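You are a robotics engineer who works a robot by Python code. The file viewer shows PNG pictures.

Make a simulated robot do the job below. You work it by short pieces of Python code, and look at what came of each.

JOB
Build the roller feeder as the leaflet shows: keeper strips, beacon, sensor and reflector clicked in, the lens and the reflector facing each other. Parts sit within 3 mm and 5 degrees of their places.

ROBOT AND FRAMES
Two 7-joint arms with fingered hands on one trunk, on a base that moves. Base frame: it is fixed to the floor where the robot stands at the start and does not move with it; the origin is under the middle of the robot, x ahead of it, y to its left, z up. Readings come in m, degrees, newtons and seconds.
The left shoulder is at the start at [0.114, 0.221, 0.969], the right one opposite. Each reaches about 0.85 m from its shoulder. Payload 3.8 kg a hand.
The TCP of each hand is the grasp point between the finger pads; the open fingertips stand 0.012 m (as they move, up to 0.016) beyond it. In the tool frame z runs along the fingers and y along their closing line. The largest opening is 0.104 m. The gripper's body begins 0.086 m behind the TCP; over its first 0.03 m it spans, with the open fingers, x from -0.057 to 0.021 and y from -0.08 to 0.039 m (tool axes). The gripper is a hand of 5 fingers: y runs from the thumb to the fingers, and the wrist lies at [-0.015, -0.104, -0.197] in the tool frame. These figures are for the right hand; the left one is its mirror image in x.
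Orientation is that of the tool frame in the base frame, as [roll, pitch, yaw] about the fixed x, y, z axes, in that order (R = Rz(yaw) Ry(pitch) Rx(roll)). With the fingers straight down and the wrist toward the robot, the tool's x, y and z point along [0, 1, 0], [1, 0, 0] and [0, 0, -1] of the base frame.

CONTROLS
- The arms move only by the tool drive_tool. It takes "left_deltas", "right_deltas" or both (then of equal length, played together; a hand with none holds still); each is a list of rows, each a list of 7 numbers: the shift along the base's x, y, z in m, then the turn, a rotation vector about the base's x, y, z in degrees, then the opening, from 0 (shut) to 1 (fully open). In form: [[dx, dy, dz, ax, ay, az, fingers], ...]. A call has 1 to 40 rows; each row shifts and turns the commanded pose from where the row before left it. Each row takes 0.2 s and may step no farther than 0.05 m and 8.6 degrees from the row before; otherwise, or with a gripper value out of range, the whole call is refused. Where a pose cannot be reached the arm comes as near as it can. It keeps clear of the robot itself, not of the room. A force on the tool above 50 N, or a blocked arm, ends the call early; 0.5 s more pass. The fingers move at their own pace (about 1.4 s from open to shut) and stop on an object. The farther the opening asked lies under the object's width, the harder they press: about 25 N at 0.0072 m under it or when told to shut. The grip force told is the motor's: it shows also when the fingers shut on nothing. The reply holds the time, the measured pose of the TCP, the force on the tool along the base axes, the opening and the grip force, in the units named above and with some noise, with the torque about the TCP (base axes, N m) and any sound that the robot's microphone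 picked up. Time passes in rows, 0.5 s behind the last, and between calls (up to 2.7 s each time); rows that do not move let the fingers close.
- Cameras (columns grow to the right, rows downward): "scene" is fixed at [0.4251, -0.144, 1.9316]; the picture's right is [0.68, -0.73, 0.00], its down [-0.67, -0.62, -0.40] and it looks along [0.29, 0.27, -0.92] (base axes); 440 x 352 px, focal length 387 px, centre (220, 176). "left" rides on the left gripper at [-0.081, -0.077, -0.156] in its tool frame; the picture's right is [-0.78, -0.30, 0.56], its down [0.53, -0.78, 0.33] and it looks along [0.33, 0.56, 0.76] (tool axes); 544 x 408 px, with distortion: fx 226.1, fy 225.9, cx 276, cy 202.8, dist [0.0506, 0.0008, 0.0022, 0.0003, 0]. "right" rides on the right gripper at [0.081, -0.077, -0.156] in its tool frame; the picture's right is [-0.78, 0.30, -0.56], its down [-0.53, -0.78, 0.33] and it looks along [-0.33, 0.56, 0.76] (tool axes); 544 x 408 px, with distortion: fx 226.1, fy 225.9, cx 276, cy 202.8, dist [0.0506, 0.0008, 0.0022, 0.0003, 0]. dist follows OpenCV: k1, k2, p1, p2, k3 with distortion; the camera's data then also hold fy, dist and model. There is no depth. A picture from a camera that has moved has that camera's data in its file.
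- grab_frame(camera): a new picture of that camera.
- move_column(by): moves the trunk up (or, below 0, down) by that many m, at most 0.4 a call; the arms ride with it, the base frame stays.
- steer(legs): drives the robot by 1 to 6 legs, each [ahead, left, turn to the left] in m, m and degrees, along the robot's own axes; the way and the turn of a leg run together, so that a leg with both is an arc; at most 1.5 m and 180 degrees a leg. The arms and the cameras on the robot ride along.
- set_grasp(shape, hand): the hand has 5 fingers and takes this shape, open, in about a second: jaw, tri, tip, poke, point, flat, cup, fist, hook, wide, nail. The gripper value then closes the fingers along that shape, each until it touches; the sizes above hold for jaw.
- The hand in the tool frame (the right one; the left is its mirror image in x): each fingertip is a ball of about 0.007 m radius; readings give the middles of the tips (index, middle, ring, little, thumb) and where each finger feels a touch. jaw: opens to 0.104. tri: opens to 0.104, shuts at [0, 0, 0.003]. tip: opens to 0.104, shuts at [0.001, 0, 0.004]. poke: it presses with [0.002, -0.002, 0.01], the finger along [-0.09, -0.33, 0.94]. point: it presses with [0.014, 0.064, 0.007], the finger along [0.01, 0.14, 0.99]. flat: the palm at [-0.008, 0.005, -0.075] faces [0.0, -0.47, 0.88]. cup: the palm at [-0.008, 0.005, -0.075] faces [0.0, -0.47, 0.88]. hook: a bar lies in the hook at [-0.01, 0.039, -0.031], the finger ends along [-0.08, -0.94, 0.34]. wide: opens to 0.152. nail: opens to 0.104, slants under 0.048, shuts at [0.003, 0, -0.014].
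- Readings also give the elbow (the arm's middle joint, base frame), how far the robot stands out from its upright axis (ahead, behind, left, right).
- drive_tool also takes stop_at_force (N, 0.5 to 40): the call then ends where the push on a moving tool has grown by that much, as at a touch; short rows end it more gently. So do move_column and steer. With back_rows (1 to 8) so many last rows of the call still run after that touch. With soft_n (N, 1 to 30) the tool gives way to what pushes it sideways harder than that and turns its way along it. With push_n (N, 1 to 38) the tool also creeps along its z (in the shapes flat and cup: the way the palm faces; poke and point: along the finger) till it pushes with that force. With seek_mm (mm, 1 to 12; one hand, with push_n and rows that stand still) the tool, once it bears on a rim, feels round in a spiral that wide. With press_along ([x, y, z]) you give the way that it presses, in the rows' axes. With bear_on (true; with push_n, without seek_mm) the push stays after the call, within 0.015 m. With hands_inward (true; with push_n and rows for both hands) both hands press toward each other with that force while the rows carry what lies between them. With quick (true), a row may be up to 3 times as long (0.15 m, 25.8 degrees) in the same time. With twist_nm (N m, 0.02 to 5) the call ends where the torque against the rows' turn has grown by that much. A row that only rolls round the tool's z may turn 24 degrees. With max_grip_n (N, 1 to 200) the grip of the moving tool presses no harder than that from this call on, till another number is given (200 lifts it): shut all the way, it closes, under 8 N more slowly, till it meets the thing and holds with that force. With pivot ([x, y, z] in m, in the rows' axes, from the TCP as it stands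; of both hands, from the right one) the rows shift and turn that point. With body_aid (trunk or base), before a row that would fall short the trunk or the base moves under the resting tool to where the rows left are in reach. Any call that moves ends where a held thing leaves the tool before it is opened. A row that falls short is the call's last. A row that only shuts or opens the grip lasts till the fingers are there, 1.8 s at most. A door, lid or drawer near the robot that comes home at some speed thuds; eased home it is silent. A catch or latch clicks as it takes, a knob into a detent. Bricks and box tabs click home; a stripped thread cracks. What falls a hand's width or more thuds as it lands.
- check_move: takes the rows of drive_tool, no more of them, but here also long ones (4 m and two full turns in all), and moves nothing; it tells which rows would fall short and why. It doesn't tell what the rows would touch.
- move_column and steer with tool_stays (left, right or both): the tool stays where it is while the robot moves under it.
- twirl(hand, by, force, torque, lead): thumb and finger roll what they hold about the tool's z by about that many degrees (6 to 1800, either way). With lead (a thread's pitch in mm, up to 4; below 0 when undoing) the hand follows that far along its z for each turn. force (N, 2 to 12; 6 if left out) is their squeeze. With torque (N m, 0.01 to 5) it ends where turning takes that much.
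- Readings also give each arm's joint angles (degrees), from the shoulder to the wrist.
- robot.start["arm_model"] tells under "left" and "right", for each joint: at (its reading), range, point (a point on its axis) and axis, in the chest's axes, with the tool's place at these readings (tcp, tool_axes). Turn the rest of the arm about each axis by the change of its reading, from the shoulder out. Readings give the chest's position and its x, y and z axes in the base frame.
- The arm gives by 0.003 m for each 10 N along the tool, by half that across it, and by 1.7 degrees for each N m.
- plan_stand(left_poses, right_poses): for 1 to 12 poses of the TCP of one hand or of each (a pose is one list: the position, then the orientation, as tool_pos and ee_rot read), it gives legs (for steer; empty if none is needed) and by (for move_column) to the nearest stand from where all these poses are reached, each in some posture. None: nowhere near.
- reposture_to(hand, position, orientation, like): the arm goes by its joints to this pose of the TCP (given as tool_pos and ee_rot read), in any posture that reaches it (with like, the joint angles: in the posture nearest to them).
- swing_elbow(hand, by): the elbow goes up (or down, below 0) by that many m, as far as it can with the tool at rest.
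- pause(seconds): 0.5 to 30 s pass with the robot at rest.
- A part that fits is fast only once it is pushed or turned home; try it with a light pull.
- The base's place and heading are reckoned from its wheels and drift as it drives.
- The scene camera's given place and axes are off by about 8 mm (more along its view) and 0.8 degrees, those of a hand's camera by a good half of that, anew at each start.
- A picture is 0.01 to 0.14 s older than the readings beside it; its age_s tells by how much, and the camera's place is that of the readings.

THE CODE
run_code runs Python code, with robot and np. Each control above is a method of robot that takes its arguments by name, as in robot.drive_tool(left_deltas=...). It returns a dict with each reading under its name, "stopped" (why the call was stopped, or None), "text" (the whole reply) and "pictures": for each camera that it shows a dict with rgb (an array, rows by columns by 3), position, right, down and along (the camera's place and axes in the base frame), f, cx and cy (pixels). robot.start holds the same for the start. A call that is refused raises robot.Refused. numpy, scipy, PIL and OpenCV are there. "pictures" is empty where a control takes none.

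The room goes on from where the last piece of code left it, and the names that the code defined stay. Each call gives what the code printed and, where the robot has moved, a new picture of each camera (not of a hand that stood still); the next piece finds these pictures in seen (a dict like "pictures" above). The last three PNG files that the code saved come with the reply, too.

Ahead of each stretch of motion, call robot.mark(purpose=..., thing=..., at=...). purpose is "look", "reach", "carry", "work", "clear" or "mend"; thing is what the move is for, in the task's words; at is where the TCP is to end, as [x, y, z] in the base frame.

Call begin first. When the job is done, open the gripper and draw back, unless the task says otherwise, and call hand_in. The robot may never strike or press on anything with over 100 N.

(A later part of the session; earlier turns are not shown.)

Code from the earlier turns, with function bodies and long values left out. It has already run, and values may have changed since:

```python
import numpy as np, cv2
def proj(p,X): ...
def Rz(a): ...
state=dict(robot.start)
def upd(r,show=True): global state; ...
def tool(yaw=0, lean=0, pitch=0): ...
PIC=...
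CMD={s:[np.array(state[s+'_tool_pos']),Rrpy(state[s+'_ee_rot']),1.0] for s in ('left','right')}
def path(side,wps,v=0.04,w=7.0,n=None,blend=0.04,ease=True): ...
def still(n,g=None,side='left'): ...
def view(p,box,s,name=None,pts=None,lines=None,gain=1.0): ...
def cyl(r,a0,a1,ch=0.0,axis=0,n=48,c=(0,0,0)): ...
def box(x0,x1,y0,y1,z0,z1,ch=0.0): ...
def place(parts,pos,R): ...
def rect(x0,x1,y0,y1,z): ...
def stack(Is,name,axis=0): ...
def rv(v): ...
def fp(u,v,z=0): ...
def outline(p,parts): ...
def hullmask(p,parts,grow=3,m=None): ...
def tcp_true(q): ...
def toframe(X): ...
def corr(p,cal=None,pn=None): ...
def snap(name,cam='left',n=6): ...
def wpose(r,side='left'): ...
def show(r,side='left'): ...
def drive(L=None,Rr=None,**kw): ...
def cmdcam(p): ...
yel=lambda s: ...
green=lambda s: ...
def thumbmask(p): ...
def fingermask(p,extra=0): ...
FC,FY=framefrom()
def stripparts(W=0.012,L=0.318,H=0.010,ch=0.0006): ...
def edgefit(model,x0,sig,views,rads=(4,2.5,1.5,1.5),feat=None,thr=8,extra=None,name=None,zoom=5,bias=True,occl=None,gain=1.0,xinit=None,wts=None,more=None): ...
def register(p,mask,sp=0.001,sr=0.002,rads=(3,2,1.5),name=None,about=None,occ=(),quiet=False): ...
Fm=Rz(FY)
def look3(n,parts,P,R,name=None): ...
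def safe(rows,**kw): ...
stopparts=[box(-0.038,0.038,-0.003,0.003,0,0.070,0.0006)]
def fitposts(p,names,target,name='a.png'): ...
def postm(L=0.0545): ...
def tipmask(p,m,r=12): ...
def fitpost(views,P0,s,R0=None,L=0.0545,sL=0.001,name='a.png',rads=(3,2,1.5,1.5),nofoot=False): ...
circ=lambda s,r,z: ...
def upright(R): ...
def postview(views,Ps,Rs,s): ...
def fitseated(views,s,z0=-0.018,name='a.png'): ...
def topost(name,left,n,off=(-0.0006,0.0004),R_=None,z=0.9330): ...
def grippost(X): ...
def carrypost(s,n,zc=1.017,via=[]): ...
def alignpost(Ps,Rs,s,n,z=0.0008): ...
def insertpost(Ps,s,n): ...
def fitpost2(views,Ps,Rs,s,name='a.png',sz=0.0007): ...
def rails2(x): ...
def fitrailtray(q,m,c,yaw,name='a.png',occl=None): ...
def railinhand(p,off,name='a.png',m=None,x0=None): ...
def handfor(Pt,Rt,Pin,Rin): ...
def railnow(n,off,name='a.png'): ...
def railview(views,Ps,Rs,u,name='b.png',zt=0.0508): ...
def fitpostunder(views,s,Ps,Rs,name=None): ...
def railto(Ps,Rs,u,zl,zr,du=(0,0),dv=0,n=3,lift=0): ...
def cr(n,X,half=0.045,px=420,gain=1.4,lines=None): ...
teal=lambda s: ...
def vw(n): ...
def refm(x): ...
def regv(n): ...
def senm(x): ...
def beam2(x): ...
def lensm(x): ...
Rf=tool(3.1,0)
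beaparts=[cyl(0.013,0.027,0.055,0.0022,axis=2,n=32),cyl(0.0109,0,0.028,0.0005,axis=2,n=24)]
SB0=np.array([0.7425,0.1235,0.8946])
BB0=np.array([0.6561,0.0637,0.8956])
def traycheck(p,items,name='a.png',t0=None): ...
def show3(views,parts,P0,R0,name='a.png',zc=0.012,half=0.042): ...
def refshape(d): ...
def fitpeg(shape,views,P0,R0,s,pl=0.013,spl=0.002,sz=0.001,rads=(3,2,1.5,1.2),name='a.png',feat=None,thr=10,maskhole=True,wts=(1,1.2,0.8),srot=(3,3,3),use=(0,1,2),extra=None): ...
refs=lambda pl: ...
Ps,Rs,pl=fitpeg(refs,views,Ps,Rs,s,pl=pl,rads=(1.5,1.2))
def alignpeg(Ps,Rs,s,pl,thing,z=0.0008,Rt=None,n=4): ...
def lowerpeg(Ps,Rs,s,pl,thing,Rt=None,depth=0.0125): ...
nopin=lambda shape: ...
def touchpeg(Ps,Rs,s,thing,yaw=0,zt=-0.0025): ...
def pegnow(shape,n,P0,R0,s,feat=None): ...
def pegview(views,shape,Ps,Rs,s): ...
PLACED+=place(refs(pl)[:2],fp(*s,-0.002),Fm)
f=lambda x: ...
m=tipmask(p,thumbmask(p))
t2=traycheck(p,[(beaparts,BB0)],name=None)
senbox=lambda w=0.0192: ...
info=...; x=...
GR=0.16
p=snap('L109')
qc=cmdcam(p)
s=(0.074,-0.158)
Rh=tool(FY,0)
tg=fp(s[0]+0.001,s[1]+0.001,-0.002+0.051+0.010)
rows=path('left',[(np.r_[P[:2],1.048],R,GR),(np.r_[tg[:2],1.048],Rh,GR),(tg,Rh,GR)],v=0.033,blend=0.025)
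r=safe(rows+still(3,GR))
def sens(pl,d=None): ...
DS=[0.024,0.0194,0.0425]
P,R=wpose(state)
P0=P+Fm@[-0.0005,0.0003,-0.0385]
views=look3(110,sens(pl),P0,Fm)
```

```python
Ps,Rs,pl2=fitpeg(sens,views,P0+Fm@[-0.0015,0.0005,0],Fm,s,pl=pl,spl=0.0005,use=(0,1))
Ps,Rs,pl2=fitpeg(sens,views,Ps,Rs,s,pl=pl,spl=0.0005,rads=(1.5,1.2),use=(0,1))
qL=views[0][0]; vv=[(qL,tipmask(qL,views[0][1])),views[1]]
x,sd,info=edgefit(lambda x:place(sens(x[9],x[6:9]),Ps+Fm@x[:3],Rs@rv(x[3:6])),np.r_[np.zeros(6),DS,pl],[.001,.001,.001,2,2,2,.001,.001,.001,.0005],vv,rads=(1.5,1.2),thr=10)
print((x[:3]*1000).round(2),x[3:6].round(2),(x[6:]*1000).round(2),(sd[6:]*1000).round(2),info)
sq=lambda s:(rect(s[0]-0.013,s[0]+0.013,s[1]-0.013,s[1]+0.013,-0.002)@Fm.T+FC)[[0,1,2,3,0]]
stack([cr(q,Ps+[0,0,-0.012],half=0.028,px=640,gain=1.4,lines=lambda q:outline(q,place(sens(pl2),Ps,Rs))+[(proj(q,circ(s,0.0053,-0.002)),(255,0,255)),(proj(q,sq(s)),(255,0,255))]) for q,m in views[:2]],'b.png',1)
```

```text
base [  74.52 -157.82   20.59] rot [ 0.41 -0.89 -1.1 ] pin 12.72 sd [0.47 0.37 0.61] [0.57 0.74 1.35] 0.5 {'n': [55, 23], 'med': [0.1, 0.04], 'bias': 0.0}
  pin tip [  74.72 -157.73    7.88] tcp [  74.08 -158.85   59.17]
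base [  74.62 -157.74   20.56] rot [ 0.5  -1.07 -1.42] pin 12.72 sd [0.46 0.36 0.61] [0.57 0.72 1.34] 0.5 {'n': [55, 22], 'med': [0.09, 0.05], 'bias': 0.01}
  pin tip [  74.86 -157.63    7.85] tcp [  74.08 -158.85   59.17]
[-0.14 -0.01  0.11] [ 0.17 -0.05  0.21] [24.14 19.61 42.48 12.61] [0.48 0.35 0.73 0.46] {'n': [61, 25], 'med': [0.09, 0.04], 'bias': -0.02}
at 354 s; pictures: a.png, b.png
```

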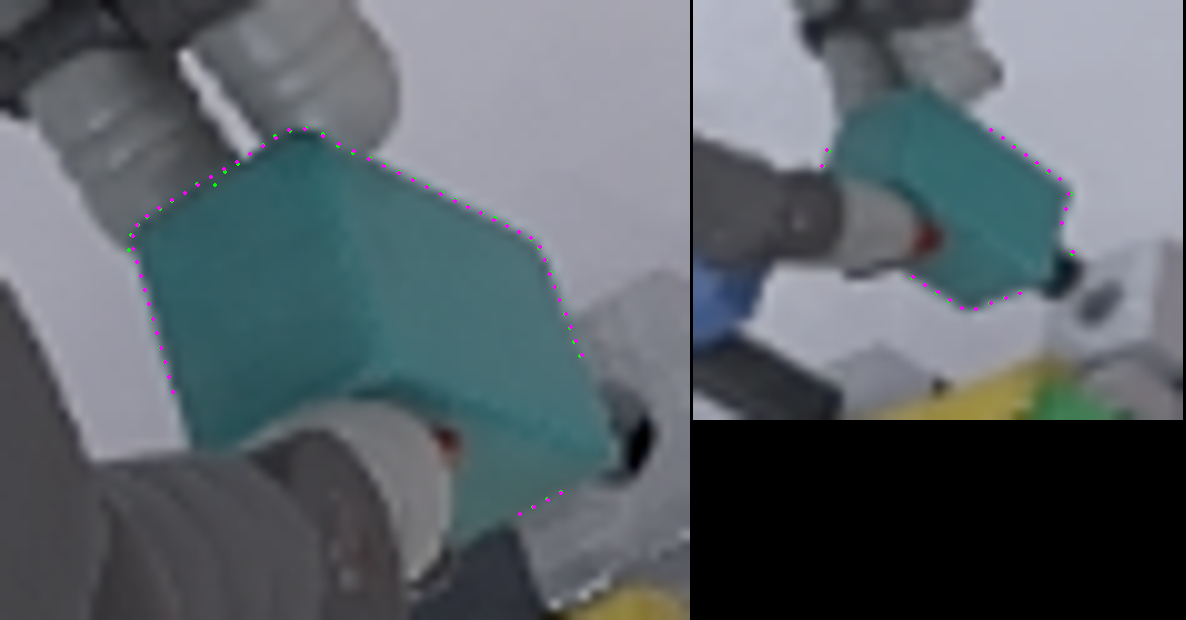

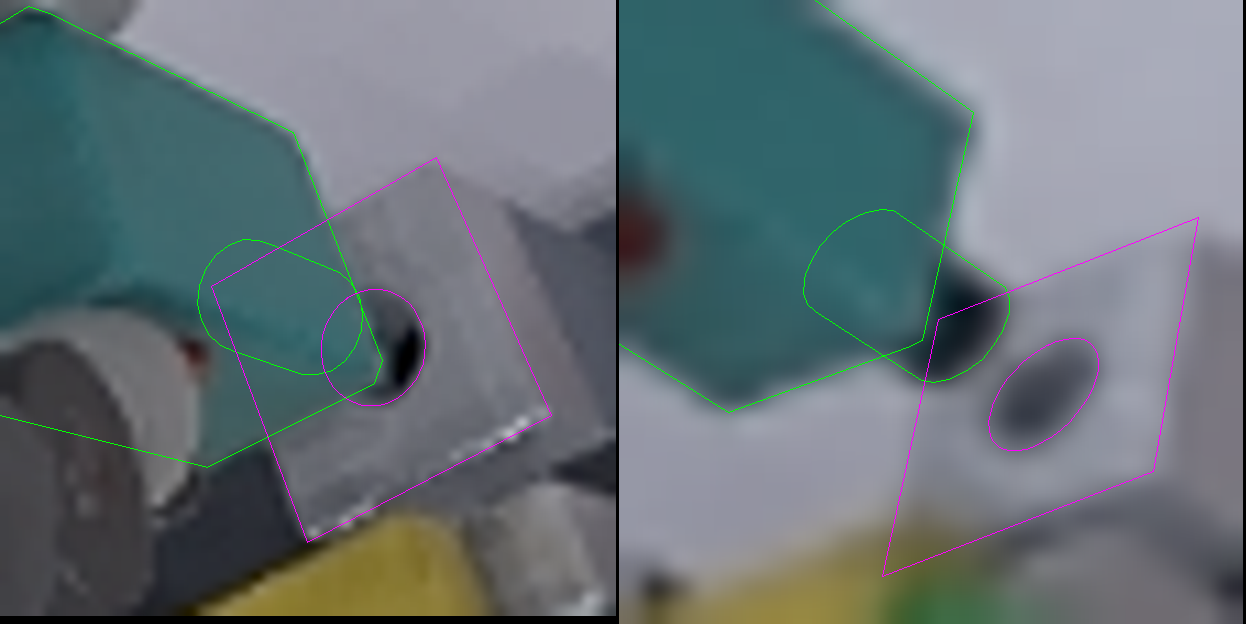

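```python
DS=[0.0241,0.0196,0.0425]
vs_=[(views[0][0],hullmask(views[0][0],[cyl(0.0053,-0.0022,-0.0018,axis=2,n=24)+fp(*s,0)],1,views[0][1])),views[1],views[2]]
Ps,Rs,pl2=fitpeg(sens,vs_,Ps,Rs,s,pl=pl,spl=0.0005,rads=(1.5,1.2),use=(0,1),maskhole=False,name='c.png')
Pt,Rt=alignpeg(Ps,Rs,s,pl2,'sensor',n=3)
views=look3(111,sens(pl),Pt,Rt)
Ps,Rs,_=fitpeg(sens,views,Pt,Rt,s,pl=pl2,spl=0.0002,use=(0,1),rads=(2,1.5,1.2))
Ps,Rs,_=fitpeg(sens,views,Ps,Rs,s,pl=pl2,spl=0.0002,rads=(1.5,1.2),use=(0,1))
pegview(views,sens,Ps,Rs,s)
```

```text
base [  74.68 -157.61   20.57] rot [ 0.79 -1.3  -1.51] pin 12.59 sd [0.46 0.36 0.57] [0.54 0.69 1.32] 0.44 {'n': [55, 24], 'med': [0.07, 0.04], 'bias': -0.02}
  pin tip [  74.96 -157.44    7.98] tcp [  74.08 -158.85   59.17]
t 355.5 stop None pos [ 0.7356 -0.365   0.9822] err mm [-1.3 -2.4  0.3] [-0.  -0.2  0.1] F [-0.2, -0.42, -0.39] T [0.02, -0.04, -0.02] w 0.0202 gf 13.3 q [95, -2, -87, 55, 53, -81, 76] elb z 1.1717 base [0.1577, -0.0815, -20.0]
   {'left_touch': [[-0.0076, 0.0114, 0.0041], [0.0093, 0.0119, 0.0024], None, None, [0.0013, -0.0132, 0.0016]]}
reg left mm [ 0.81 -0.06  0.09] deg [-0. -0. -0.] sd [0.43 0.52 0.86] n 59 med 0.24
reg right mm [-0.32 -0.15 -0.3 ] deg [-0.01  0.01  0.01] sd [0.55 0.65 0.62] n 200 med 0.21
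reg scene mm [0.04 0.01 0.02] deg [ 0. -0.  0.] sd [0.45 0.43 0.49] n 110 med 0.39
base [  74.16 -158.44   13.11] rot [-0.28 -0.11  0.15] pin 12.59 sd [0.49 0.4  0.67] [0.62 0.77 1.3 ] 0.2 {'n': [52, 20], 'med': [0.09, 0.09], 'bias': 0.0}
  pin tip [  74.19 -158.5     0.53] tcp [  74.05 -159.28   52.34]
base [  74.21 -158.42   12.99] rot [-0.36 -0.06  0.19] pin 12.59 sd [0.49 0.4  0.66] [0.62 0.77 1.3 ] 0.2 {'n': [52, 20], 'med': [0.08, 0.09], 'bias': -0.0}
  pin tip [  74.22 -158.5     0.4 ] tcp [  74.05 -159.28   52.34]
at 356 s; pictures: scene, left, c.png, a.png, b.png
```

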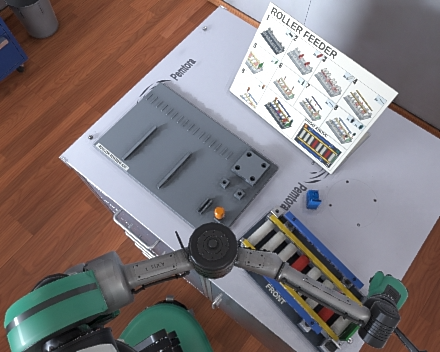

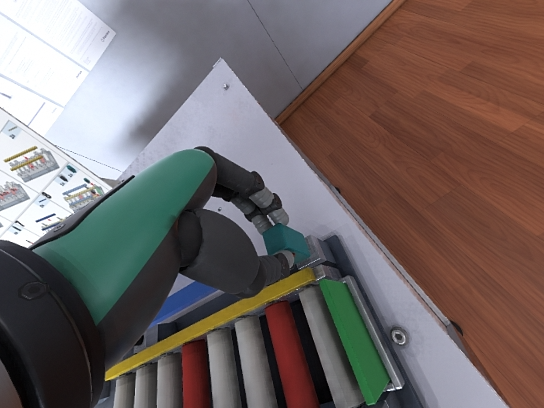

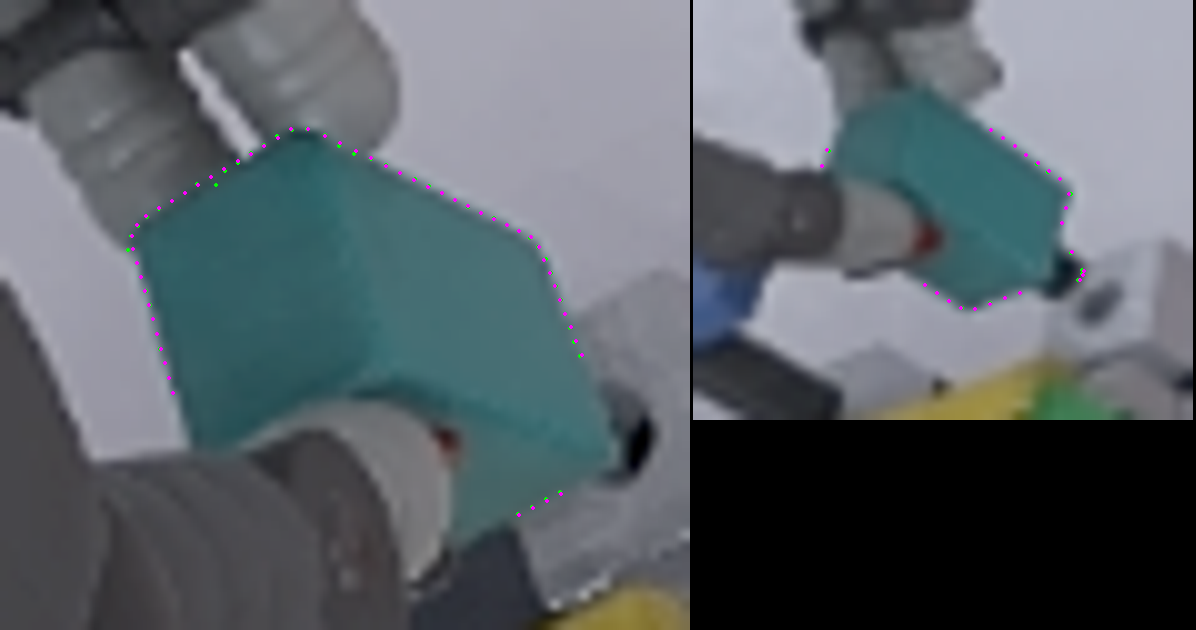

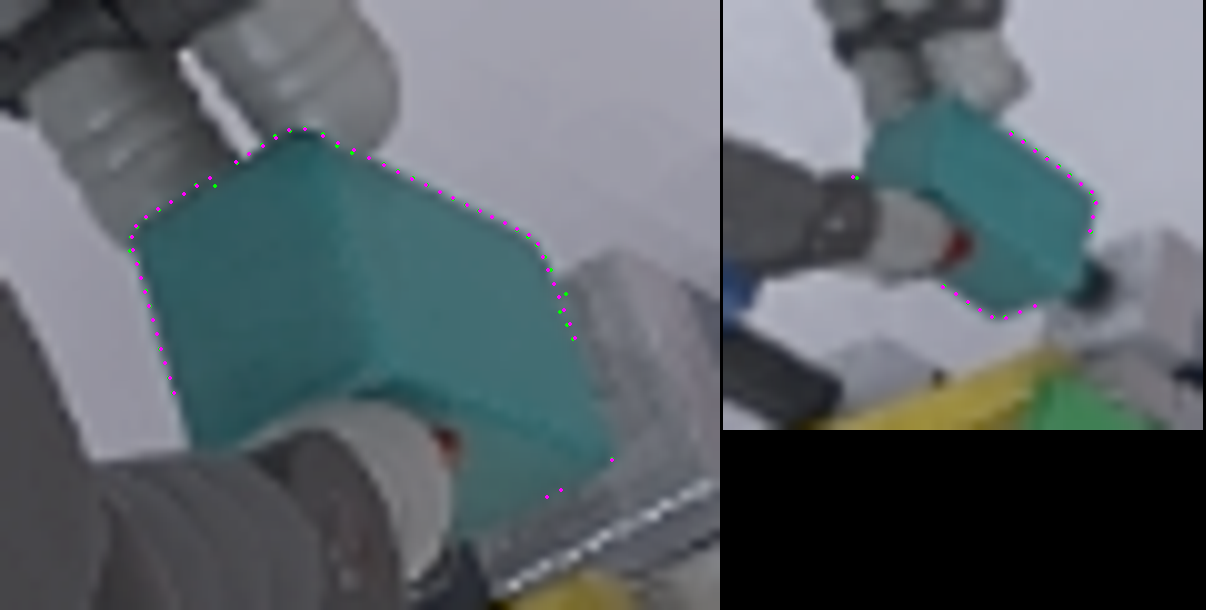

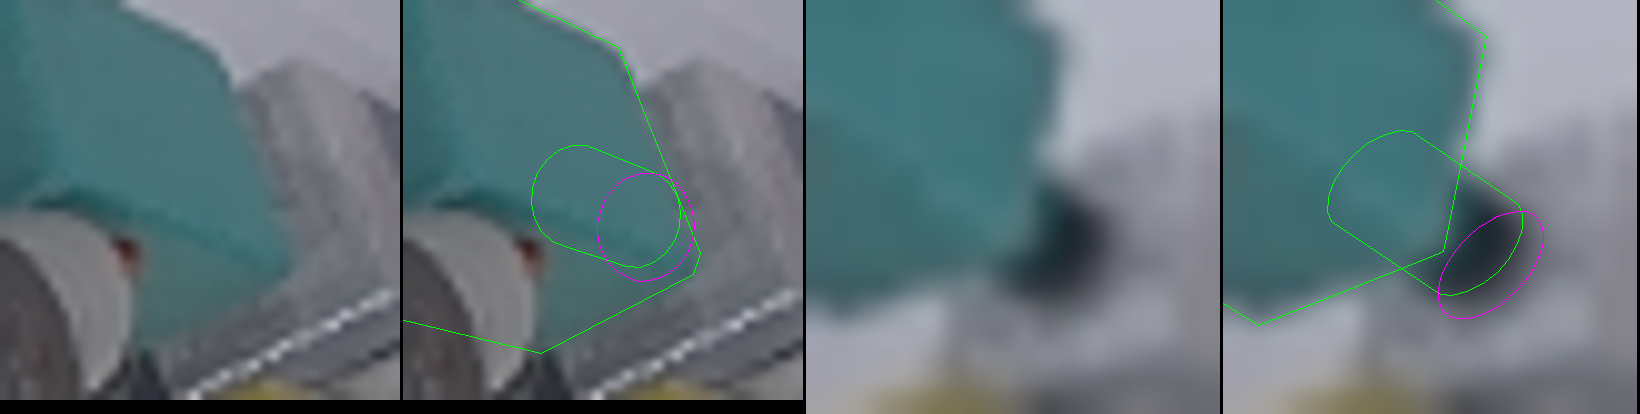

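```python
P0=lowerpeg(Ps,Rs,s,pl,'sensor',Rt=Fm@rv([-0.2,0,0.1]),depth=0.0118)
def pegnow(shape,n,P0,R0,s,feat=None,use=(0,1)):
    views=look3(n,shape(pl),P0,R0)
    Ps,Rs,_=fitpeg(nopin(shape),views,P0,R0,s,pl=pl,spl=0.0002,maskhole=False,feat=feat,use=use,rads=(2,2,1.5,1.2))
    Ps,Rs,_=fitpeg(nopin(shape),views,Ps,Rs,s,pl=pl,spl=0.0002,rads=(1.5,1.2),maskhole=False,feat=feat,use=use); return Ps,Rs,views
Ps,Rs,views=pegnow(sens,112,P0,Fm,s)
```

```text
t 357.2 stop stopped in row 6 (left hand): the force on the tool changed by as much as was asked; the commanded pose now lies on the row's line, as far along as the tool got pos [ 0.7359 -0.3647  0.98  ] err mm [-0.9 -2.5  9.9] [0.  0.  0.3] F [-0.1, -0.2, 2.3] T [0.03, 0.02, 0.05] w 0.0201 gf 13.0 q [95, -3, -87, 54, 53, -81, 75] elb z 1.1717 base [0.1577, -0.0815, -20.0]
   {'left_touch': [[-0.0083, 0.0104, 0.0043], [0.009, 0.0118, 0.0031], None, None, [0.0008, -0.013, 0.0027]], 'stopped in row 6 (left hand)': "the force on the tool changed by as much as was asked; the commanded pose now lies on the row's line, as far along as the tool got"}
base z about 10.8
reg left mm [-0.23  0.07 -0.04] deg [ 0.  0. -0.] sd [0.55 0.51 0.9 ] n 62 med 0.43
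reg right mm [-0.32 -0.2  -0.35] deg [-0.01  0.01  0.01] sd [0.56 0.66 0.62] n 203 med 0.22
reg scene mm [0.05 0.02 0.02] deg [ 0. -0.  0.] sd [0.46 0.43 0.49] n 108 med 0.4
base [  72.6  -159.41   11.37] rot [ 1.45  0.59 -0.48] pin 12.72 sd [0.48 0.4  0.63] [0.64 0.79 1.19] 0.2 {'n': [63, 24], 'med': [0.18, 0.27], 'bias': -0.03}
  pin tip [  72.47 -159.09   -1.34] tcp [  73.63 -160.79   49.17]
base [  72.22 -159.69   11.85] rot [ 1.45  0.74 -0.42] pin 12.72 sd [0.51 0.42 0.63] [0.63 0.82 1.2 ] 0.2 {'n': [67, 24], 'med': [0.18, 0.26], 'bias': -0.03}
  pin tip [  72.05 -159.36   -0.86] tcp [  73.63 -160.79   49.17]
at 357 s; pictures: scene, a.png
```

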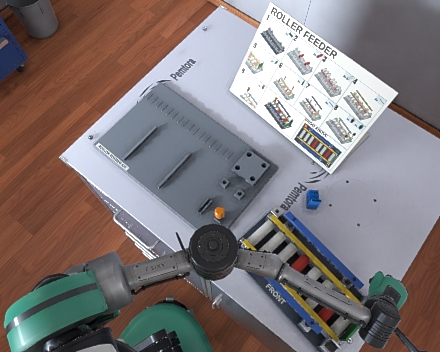

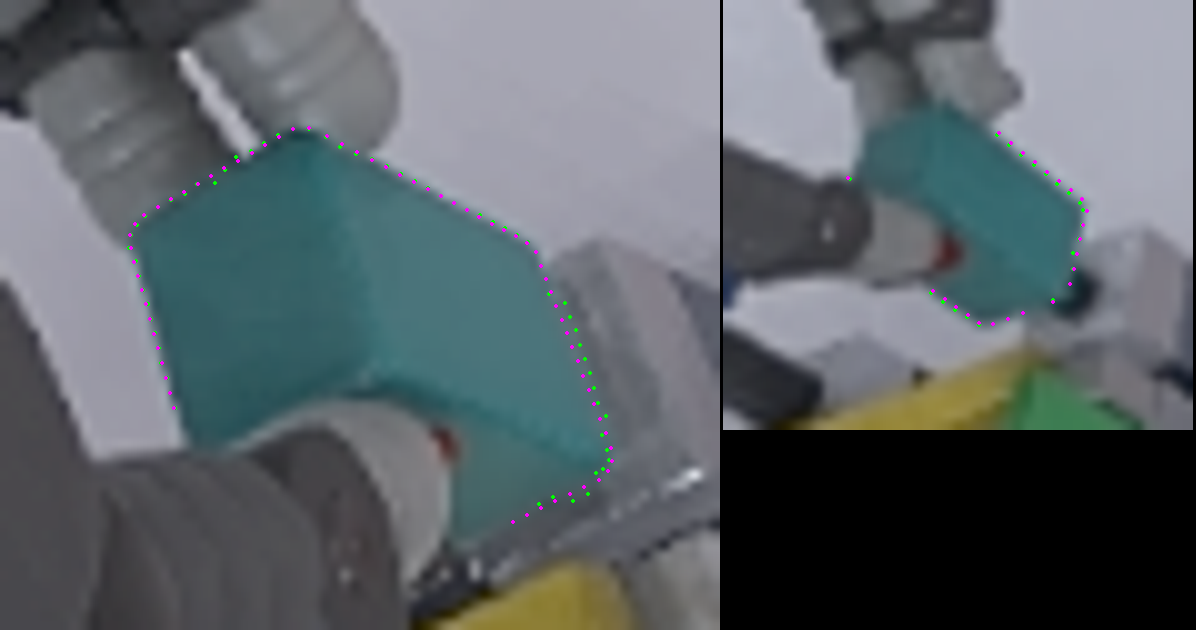

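```python
stripB=place(stripparts(0.012,0.319,0.010,0.0007),fp(0.05,0,0.0003),Fm); stopW=place(stopparts,fp(0,-0.172,-0.047),Fm)
def tie(q,m,name=None,show=True):
    # translation of the placed strip and end stop as seen in q
    pr=[v for v in PLACED if len(v)]
    a,sa,ia=edgefit(lambda t:[V+Fm@t for V in stripB],[0,0,0],[.001,.001,.001],[(q,m)],feat=yel,rads=(2.5,1.5,1.5),thr=20)
    m2=hullmask(q,[box(-0.0436,0.0436,-0.1807,-0.1633,-0.05,-0.032)@Fm.T+FC]+PLACED[:8],0,m)
    b,sb,ib=edgefit(lambda t:[V+Fm@t for V in stopW],[0,0,0],[.001,.001,.001],[(q,m)],feat=green,rads=(2.5,1.5,1.5),thr=20,name=name)
    print('strip',(a*1000).round(2),(sa*1000).round(2),ia,'| stop',(b*1000).round(2),(sb*1000).round(2),ib); return a,b
VL={}
for n in (110,111,112):
    pL=PIC['L%d'%n]; P=wpose(pL['state'])[0]
    q=register(corr(pL),fingermask(pL),sp=0.001,sr=0.001,occ=place(sens(pl),P+[0,0,-0.0385],Fm),about=P,name='b.png' if n==112 else None); VL[n]=q
    tie(q,hullmask(q,place(sens(pl),P+[0,0,-0.0385],Fm),3,fingermask(pL)),name='a.png')
    print(n,'tcp',(toframe(tcp_true(q)[0])*1000).round(2),'reading',(toframe(P)*1000).round(2))
```

```text
reg left mm [-0.58 -0.06 -0.02] deg [0.   0.   0.01] sd [0.29 0.44 0.49] n 92 med 0.18
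strip [ 0.07 -0.2   0.45] [0.12 0.37 0.43] {'n': [306], 'med': [0.13], 'bias': -0.16} | stop [ 0.69  0.35 -1.2 ] [0.09 0.17 0.56] {'n': [127], 'med': [0.14], 'bias': -0.03}
110 tcp [  74.04 -158.9    59.18] reading [  76.13 -159.59   59.04]
reg left mm [ 0.82 -0.07  0.1 ] deg [-0. -0. -0.] sd [0.43 0.53 0.87] n 58 med 0.22
strip [ 0.49  0.33 -0.06] [0.21 0.43 0.84] {'n': [268], 'med': [0.08], 'bias': -0.17} | stop [ 0.7   0.8  -0.65] [0.1  0.17 0.56] {'n': [123], 'med': [0.1], 'bias': -0.03}
111 tcp [  74.07 -159.28   52.36] reading [  74.11 -159.39   52.14]
reg left mm [-0.23  0.07 -0.04] deg [ 0.  0. -0.] sd [0.55 0.51 0.9 ] n 62 med 0.43
strip [ 0.36 -0.68 -0.53] [0.21 0.46 0.83] {'n': [253], 'med': [0.09], 'bias': -0.16} | stop [ 0.6  -0.52 -1.01] [0.1  0.17 0.55] {'n': [124], 'med': [0.1], 'bias': -0.03}
112 tcp [  73.63 -160.79   49.17] reading [  74.38 -159.06   49.94]
at 357 s; pictures: b.png, a.png
```

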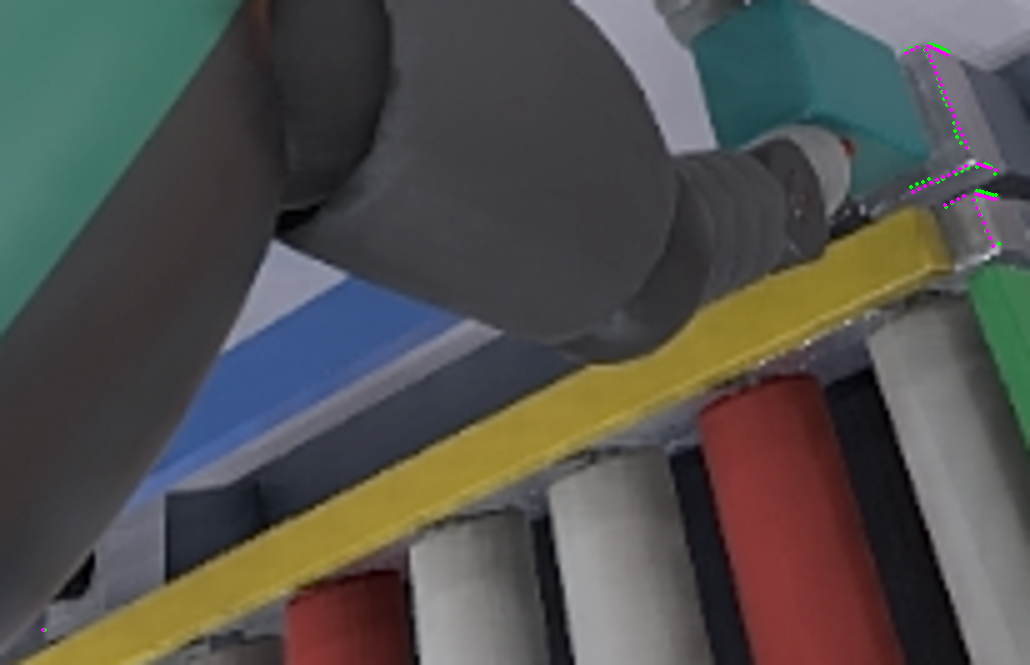

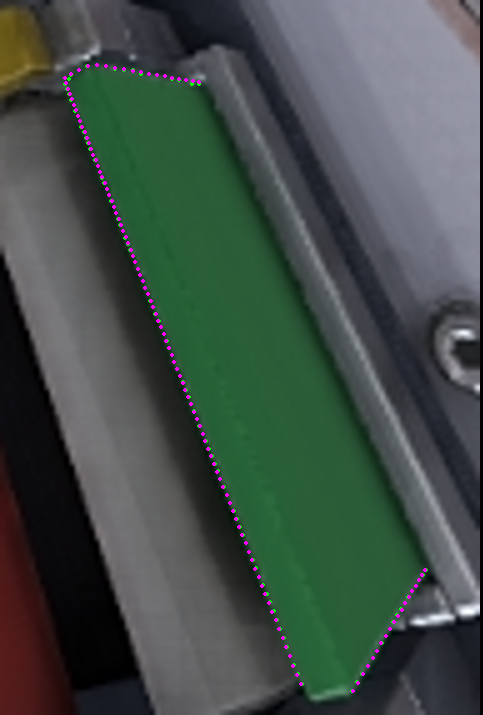

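```python
pL=PIC['L110']; P=wpose(pL['state'])[0]; q0=VL[110]
chroma=lambda s:np.maximum(yel(s),green(s))
m0=hullmask(q0,place(sens(pl),P+[0,0,-0.0385],Fm),3,fingermask(pL))
def partsfit(q,m,W,sig): return edgefit(lambda t:[V+Fm@t for V in W],[0,0,0],[sig]*3,[(q,m)],feat=chroma,rads=(2.5,1.5,1.5),thr=20)
a,_,_=partsfit(q0,m0,stripB,0.0005); b,_,_=partsfit(q0,m0,stopW,0.0005)
WREF=[V+Fm@a for V in stripB]+[V+Fm@b for V in stopW]
t00,_,_=partsfit(q0,m0,WREF,0.002); print(a*1000,b*1000,t00*1000)
def retie(n):
    pL=PIC['L%d'%n]; P=wpose(pL['state'])[0]; q=corr(pL); m=hullmask(q,place(sens(pl),P+[0,0,-0.0385],Fm),3,fingermask(pL))
    q=dict(q); q['position']=q['position']+(q0['position']-corr(PIC['L110'])['position'])*0
    t,sd,info=partsfit(q,m,WREF,0.002); q['position']=q['position']-Fm@(t-t00)
    print(n,'tied tcp',(toframe(tcp_true(q)[0])*1000).round(2),(sd*1000).round(2),info); return q
for n in (110,111): retie(n)
q=retie(112)
v2=[(q,views[0][1]),views[1],views[2]]
P1,R1_,_=fitpeg(sens,v2,fp(*s,-0.002+0.0127),Fm,s,pl=0.0127,spl=0.0001,sz=0.0003,use=(0,1),rads=(2,1.5,1.2))
P1,R1_,_=fitpeg(nopin(sens),v2,np.r_[P1[:2],fp(0,0,0.0107)[2]],R1_,s,pl=0.0127,spl=0.0001,sz=0.0003,use=(0,1),rads=(1.5,1.2),feat=teal,maskhole=False,name='c.png')
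pegview(v2,sens,P1,R1_,s)
r=upd(robot.pause(seconds=0.6),False); show(r)
```

```text
[ 0.1284 -0.0837  0.2607] [ 0.7146  0.1762 -0.56  ] [ 0.0041  0.0403 -0.0116]
110 tied tcp [  74.03 -158.89   59.12] [0.06 0.08 0.22] {'n': [434], 'med': [0.12], 'bias': -0.16}
111 tied tcp [  74.   -159.64   51.51] [0.07 0.1  0.29] {'n': [390], 'med': [0.09], 'bias': -0.2}
112 tied tcp [  73.7  -159.86   48.82] [0.06 0.09 0.26] {'n': [378], 'med': [0.1], 'bias': -0.19}
base [  72.96 -158.48   10.7 ] rot [ 1.22  0.41 -0.26] pin 12.7 sd [0.37 0.32 0.28] [0.59 0.74 1.22] 0.1 {'n': [56, 20], 'med': [0.09, 0.1], 'bias': -0.02}
  pin tip [  72.87 -158.21   -1.99] tcp [  73.7  -159.86   48.82]
base [  73.06 -158.49   10.72] rot [ 1.18 -0.29 -0.54] pin 12.7 sd [0.46 0.35 0.29] [0.82 0.99 1.7 ] 0.1 {'n': [66, 22], 'med': [0.11, 0.21], 'bias': -0.03}
  pin tip [  73.12 -158.23   -1.98] tcp [  73.7  -159.86   48.82]
t 357.8 stop None pos [ 0.7366 -0.3652  0.9801] err mm [-0.2 -3.   0.1] [0.3 0.1 0.2] F [-0.31, 0.2, 1.55] T [0.02, 0.02, -0.02] w 0.0201 gf 11.9 q [95, -2, -87, 54, 53, -81, 75] elb z 1.1736 base [0.1577, -0.0815, -20.0]
   {'left_touch': [[-0.0079, 0.0112, 0.0038], [0.008, 0.0122, 0.0045], None, None, [0.0015, -0.0122, 0.0023]]}
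at 358 s; pictures: scene, a.png, c.png, b.png
```

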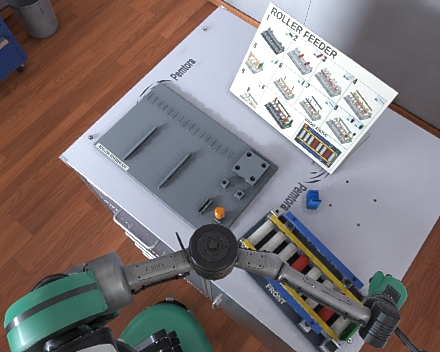

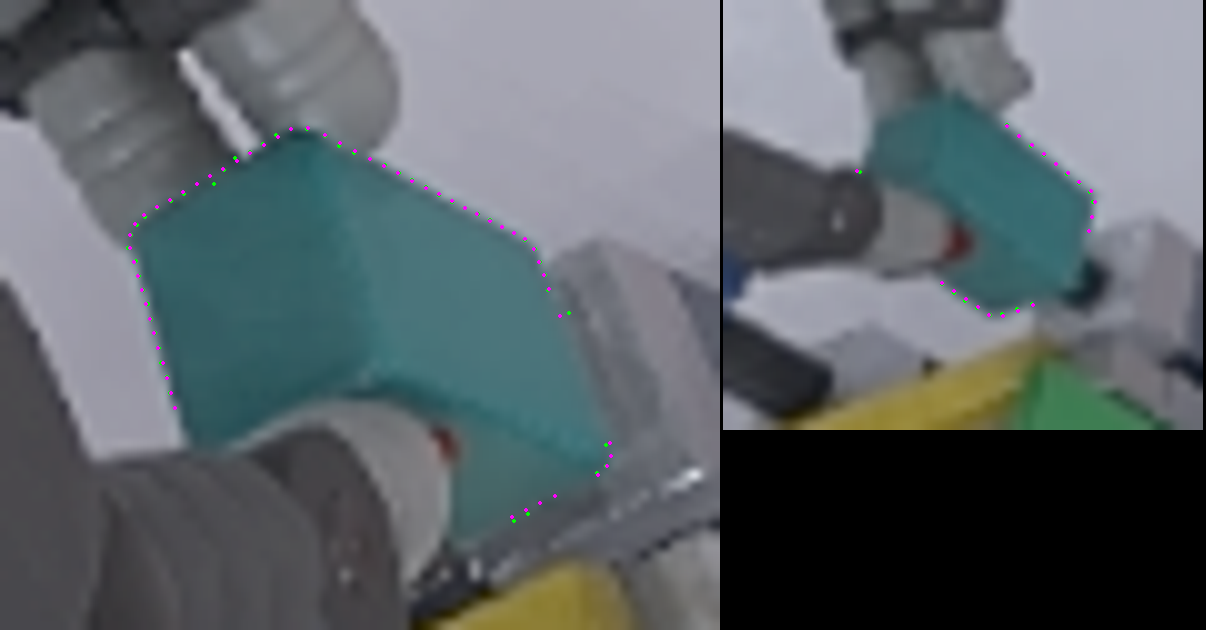

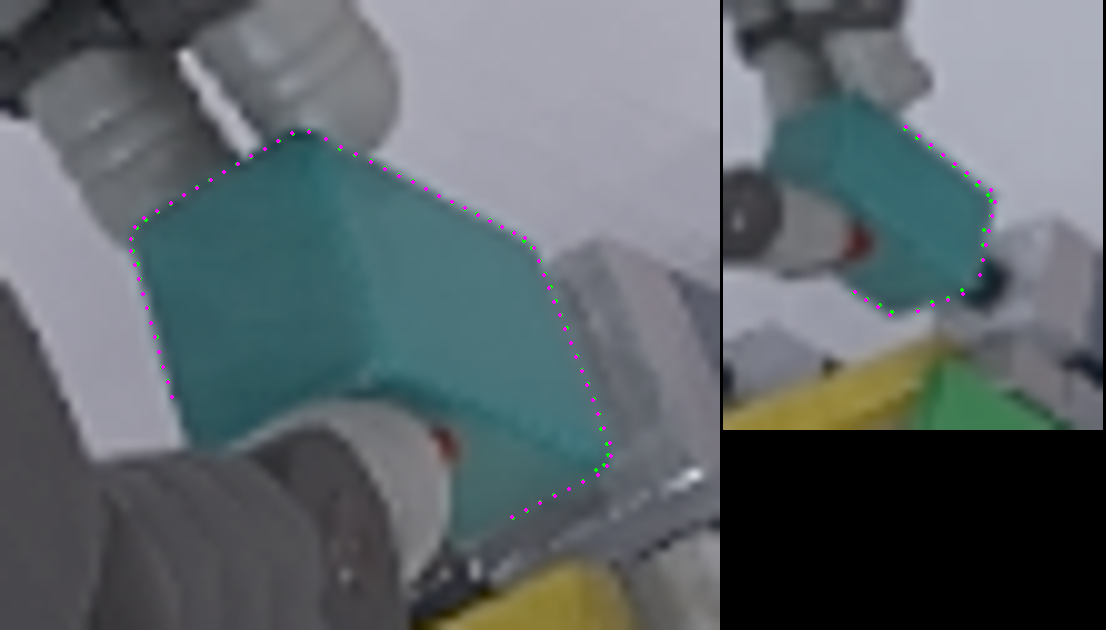

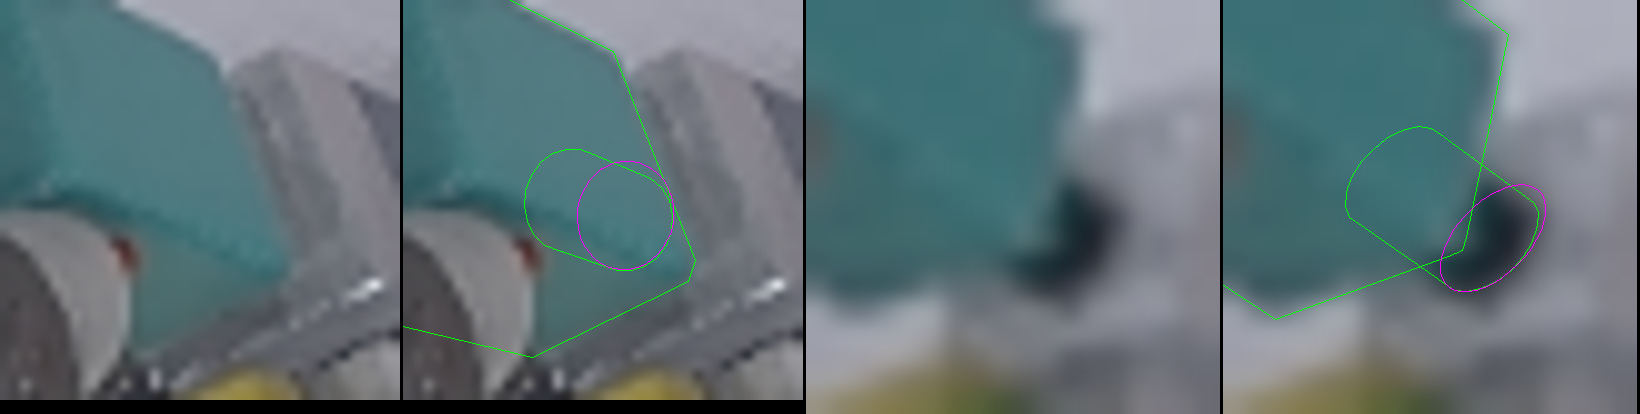

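```python
g=CMD['left'][2]; P,R,_=CMD['left']
d=Fm@np.array([0.0012,0.0004,0.0008])
robot.mark(purpose='carry',thing='sensor',at=[float(v) for v in P+d+[0,0,-0.011]])
rows=[[*d.tolist(),0,0,0,g],[0,0,-0.0005,0,0,0,g]]+[[0,0,-0.0015,0,0,0,g]]*2+[[0,0,-0.0018,0,0,0,g]]*4+still(2)
z0=wpose(state)[0][2]; r=safe(rows,stop_at_force=4); z1=wpose(r)[0][2]
if r['stopped']: CMD['left'][0]=np.r_[CMD['left'][0][:2],z1]
zb=0.0107+z1-z0; print(zb)
def sennow(n,zb,R0=None):
    R0=Fm if R0 is None else R0
    views=look3(n,sens(pl),fp(*s,zb),R0); v2=[(retie(n),views[0][1]),views[1],views[2]]
    P1,R1_,_=fitpeg(nopin(sens),v2,fp(*s,zb),R0,s,pl=0.0127,spl=0.0001,sz=0.0007,use=(0,1),rads=(2.5,2,1.5,1.2),feat=teal,maskhole=False,name='c.png')
    P1,R1_,_=fitpeg(nopin(sens),v2,P1,R1_,s,pl=0.0127,spl=0.0001,sz=0.0007,use=(0,1),rads=(1.2,1.2),maskhole=False,name='a.png',thr=14)
    return P1,R1_,v2
Ps,Rs,views=sennow(113,zb)
```

```text
t 359.3 stop stopped in row 5 (left hand): the force on the tool changed by as much as was asked; the commanded pose now lies on the row's line, as far along as the tool got pos [ 0.7373 -0.3647  0.9809] err mm [-0.7 -2.7 10.8] [0.  0.  0.2] F [0.3, -0.4, 2.0] T [0.02, 0.02, -0.01] w 0.0213 gf 12.2 q [95, -2, -87, 54, 53, -81, 75] elb z 1.1736 base [0.1577, -0.0815, -20.0]
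   {'left_touch': [[-0.0086, 0.011, 0.0037], [0.0088, 0.0113, 0.003], None, None, [0.0011, -0.0118, 0.0016]], 'stopped in row 5 (left hand)': "the force on the tool changed by as much as was asked; the commanded pose now lies on the row's line, as far along as the tool got"}
0.011500000000000066
reg left mm [0.39 0.04 0.07] deg [-0. -0. -0.] sd [0.46 0.62 0.93] n 66 med 0.42
reg right mm [-0.29 -0.18 -0.31] deg [-0.01  0.01  0.01] sd [0.56 0.65 0.62] n 193 med 0.21
reg scene mm [0.04 0.02 0.02] deg [ 0. -0.  0.] sd [0.46 0.43 0.49] n 108 med 0.4
113 tied tcp [  75.11 -158.65   49.28] [0.07 0.1  0.29] {'n': [396], 'med': [0.17], 'bias': -0.13}
base [  73.75 -158.31   11.39] rot [ 0.08  1.03 -0.57] pin 12.7 sd [0.49 0.38 0.61] [0.89 1.05 1.68] 0.1 {'n': [66, 22], 'med': [0.1, 0.22], 'bias': -0.02}
  pin tip [  73.53 -158.29   -1.31] tcp [  75.11 -158.65   49.28]
base [  73.37 -158.52   11.26] rot [-0.45  2.56 -0.27] pin 12.7 sd [0.4  0.34 0.5 ] [0.61 0.73 1.17] 0.1 {'n': [65, 27], 'med': [0.12, 0.07], 'bias': -0.0}
  pin tip [  72.8  -158.62   -1.42] tcp [  75.11 -158.65   49.28]
at 359 s; pictures: scene, c.png, a.png
```

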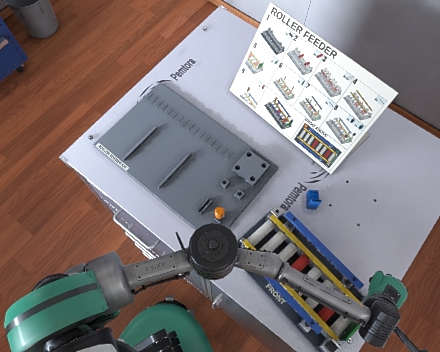

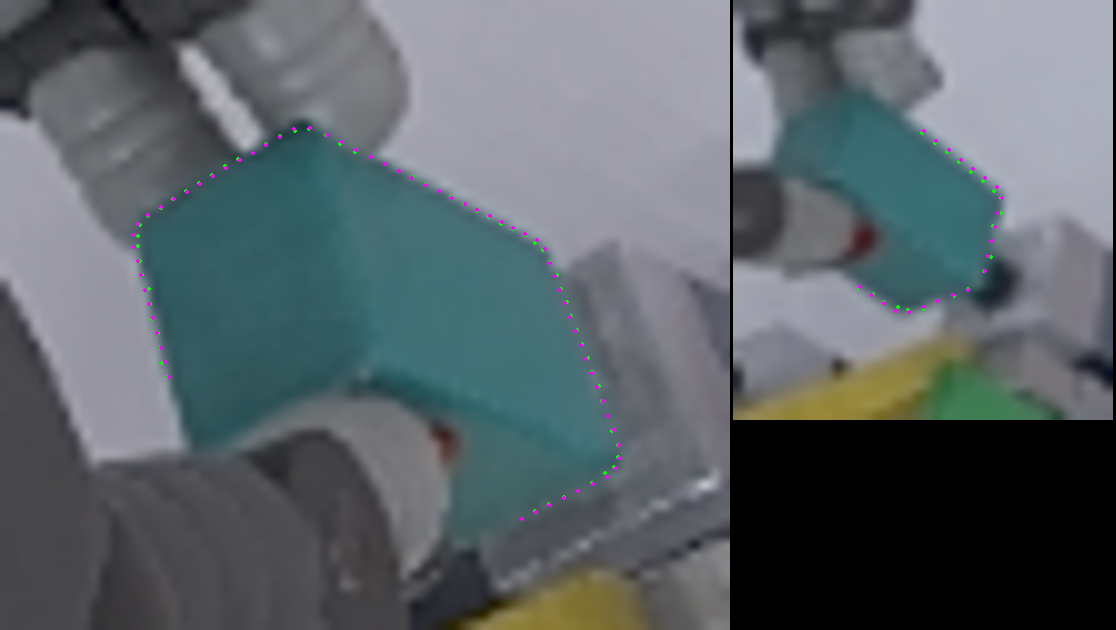

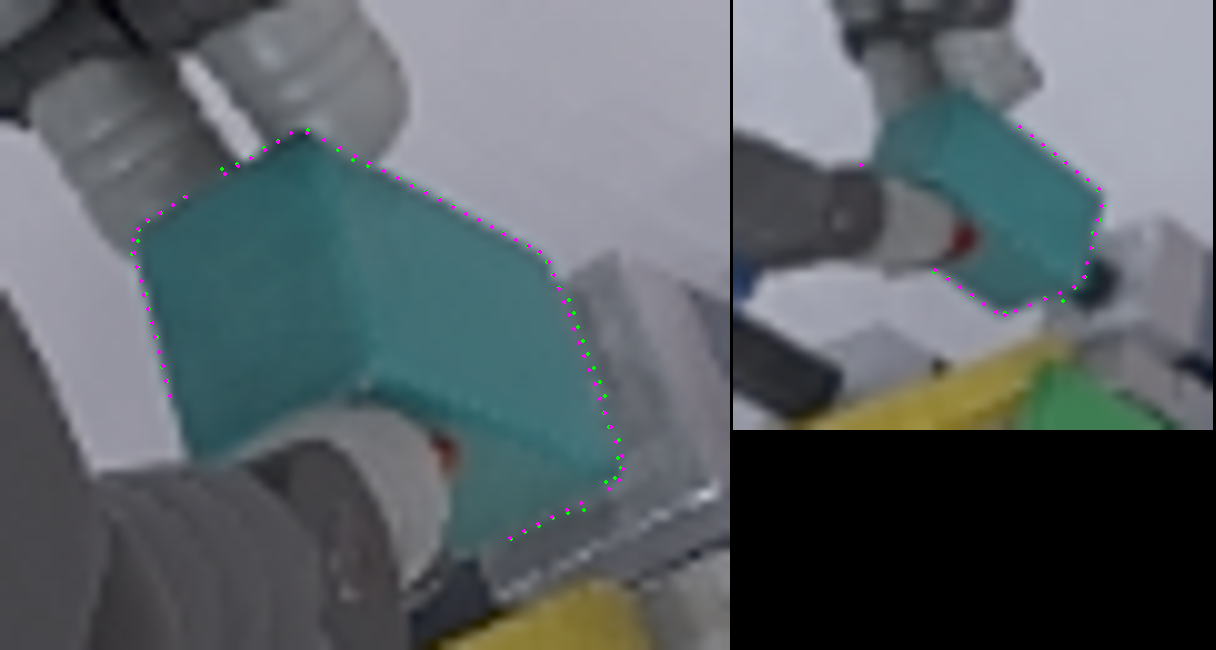

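```python
g=CMD['left'][2]; P,R,_=CMD['left']
robot.mark(purpose='carry',thing='sensor',at=[float(v) for v in P+[0,0,0.0035]])
z0=wpose(state)[0][2]; r=safe([[0,0,0.002,0,0,0,g],[0,0,0.0018,0,0,0,g]]+still(2)); z1=wpose(r)[0][2]
zb=0.0107+z1-z0-0.0005; print(zb)
Ps,Rs,views=sennow(114,zb)
P1,R1_,_=fitpeg(sens,views,Ps,Rs,s,pl=0.0127,spl=0.0002,sz=0.0007,use=(0,1),rads=(1.2,1.2),name='c.png',thr=14)
pegview(views,sens,P1,R1_,s)
```

```text
t 360.3 stop None pos [ 0.7369 -0.3639  0.9828] err mm [-1.1 -1.9 -1.9] [0.1 0.1 0.1] F [0.53, -0.01, 0.11] T [-0.04, 0.0, 0.0] w 0.0203 gf 13.7 q [95, -2, -87, 54, 53, -81, 75] elb z 1.1728 base [0.1577, -0.0815, -20.0]
   {'left_touch': [[-0.0079, 0.0107, 0.0035], [0.0085, 0.012, 0.0031], None, None, [0.001, -0.0122, 0.0024]]}
0.012100000000000055
reg left mm [-0.83 -0.14 -0.39] deg [-0.  0. -0.] sd [0.44 0.55 0.91] n 64 med 0.37
reg right mm [-0.32 -0.14 -0.29] deg [-0.01  0.01  0.01] sd [0.56 0.65 0.62] n 203 med 0.22
reg scene mm [0.05 0.01 0.02] deg [ 0. -0.  0.] sd [0.46 0.43 0.49] n 109 med 0.39
114 tied tcp [  74.73 -158.88   52.6 ] [0.06 0.09 0.27] {'n': [408], 'med': [0.18], 'bias': -0.14}
base [  74.29 -157.47   12.42] rot [-0.18  1.47 -0.21] pin 12.7 sd [0.46 0.39 0.63] [0.9  1.03 1.69] 0.1 {'n': [66, 24], 'med': [0.11, 0.3], 'bias': -0.02}
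  pin tip [  73.97 -157.51   -0.27] tcp [  74.73 -158.88   52.6 ]
base [  73.91 -157.73   13.07] rot [-0.11  2.38  0.23] pin 12.7 sd [0.37 0.3  0.5 ] [0.57 0.73 1.08] 0.1 {'n': [60, 27], 'med': [0.09, 0.11], 'bias': -0.01}
  pin tip [  73.39 -157.76    0.38] tcp [  74.73 -158.88   52.6 ]
base [  73.76 -157.83   13.32] rot [-0.02  2.38  0.28] pin 12.7 sd [0.5  0.42 0.56] [0.62 0.81 1.36] 0.2 {'n': [51, 22], 'med': [0.08, 0.06], 'bias': -0.0}
  pin tip [  73.23 -157.84    0.63] tcp [  74.73 -158.88   52.6 ]
at 360 s; pictures: scene, left, a.png, c.png, b.png
```

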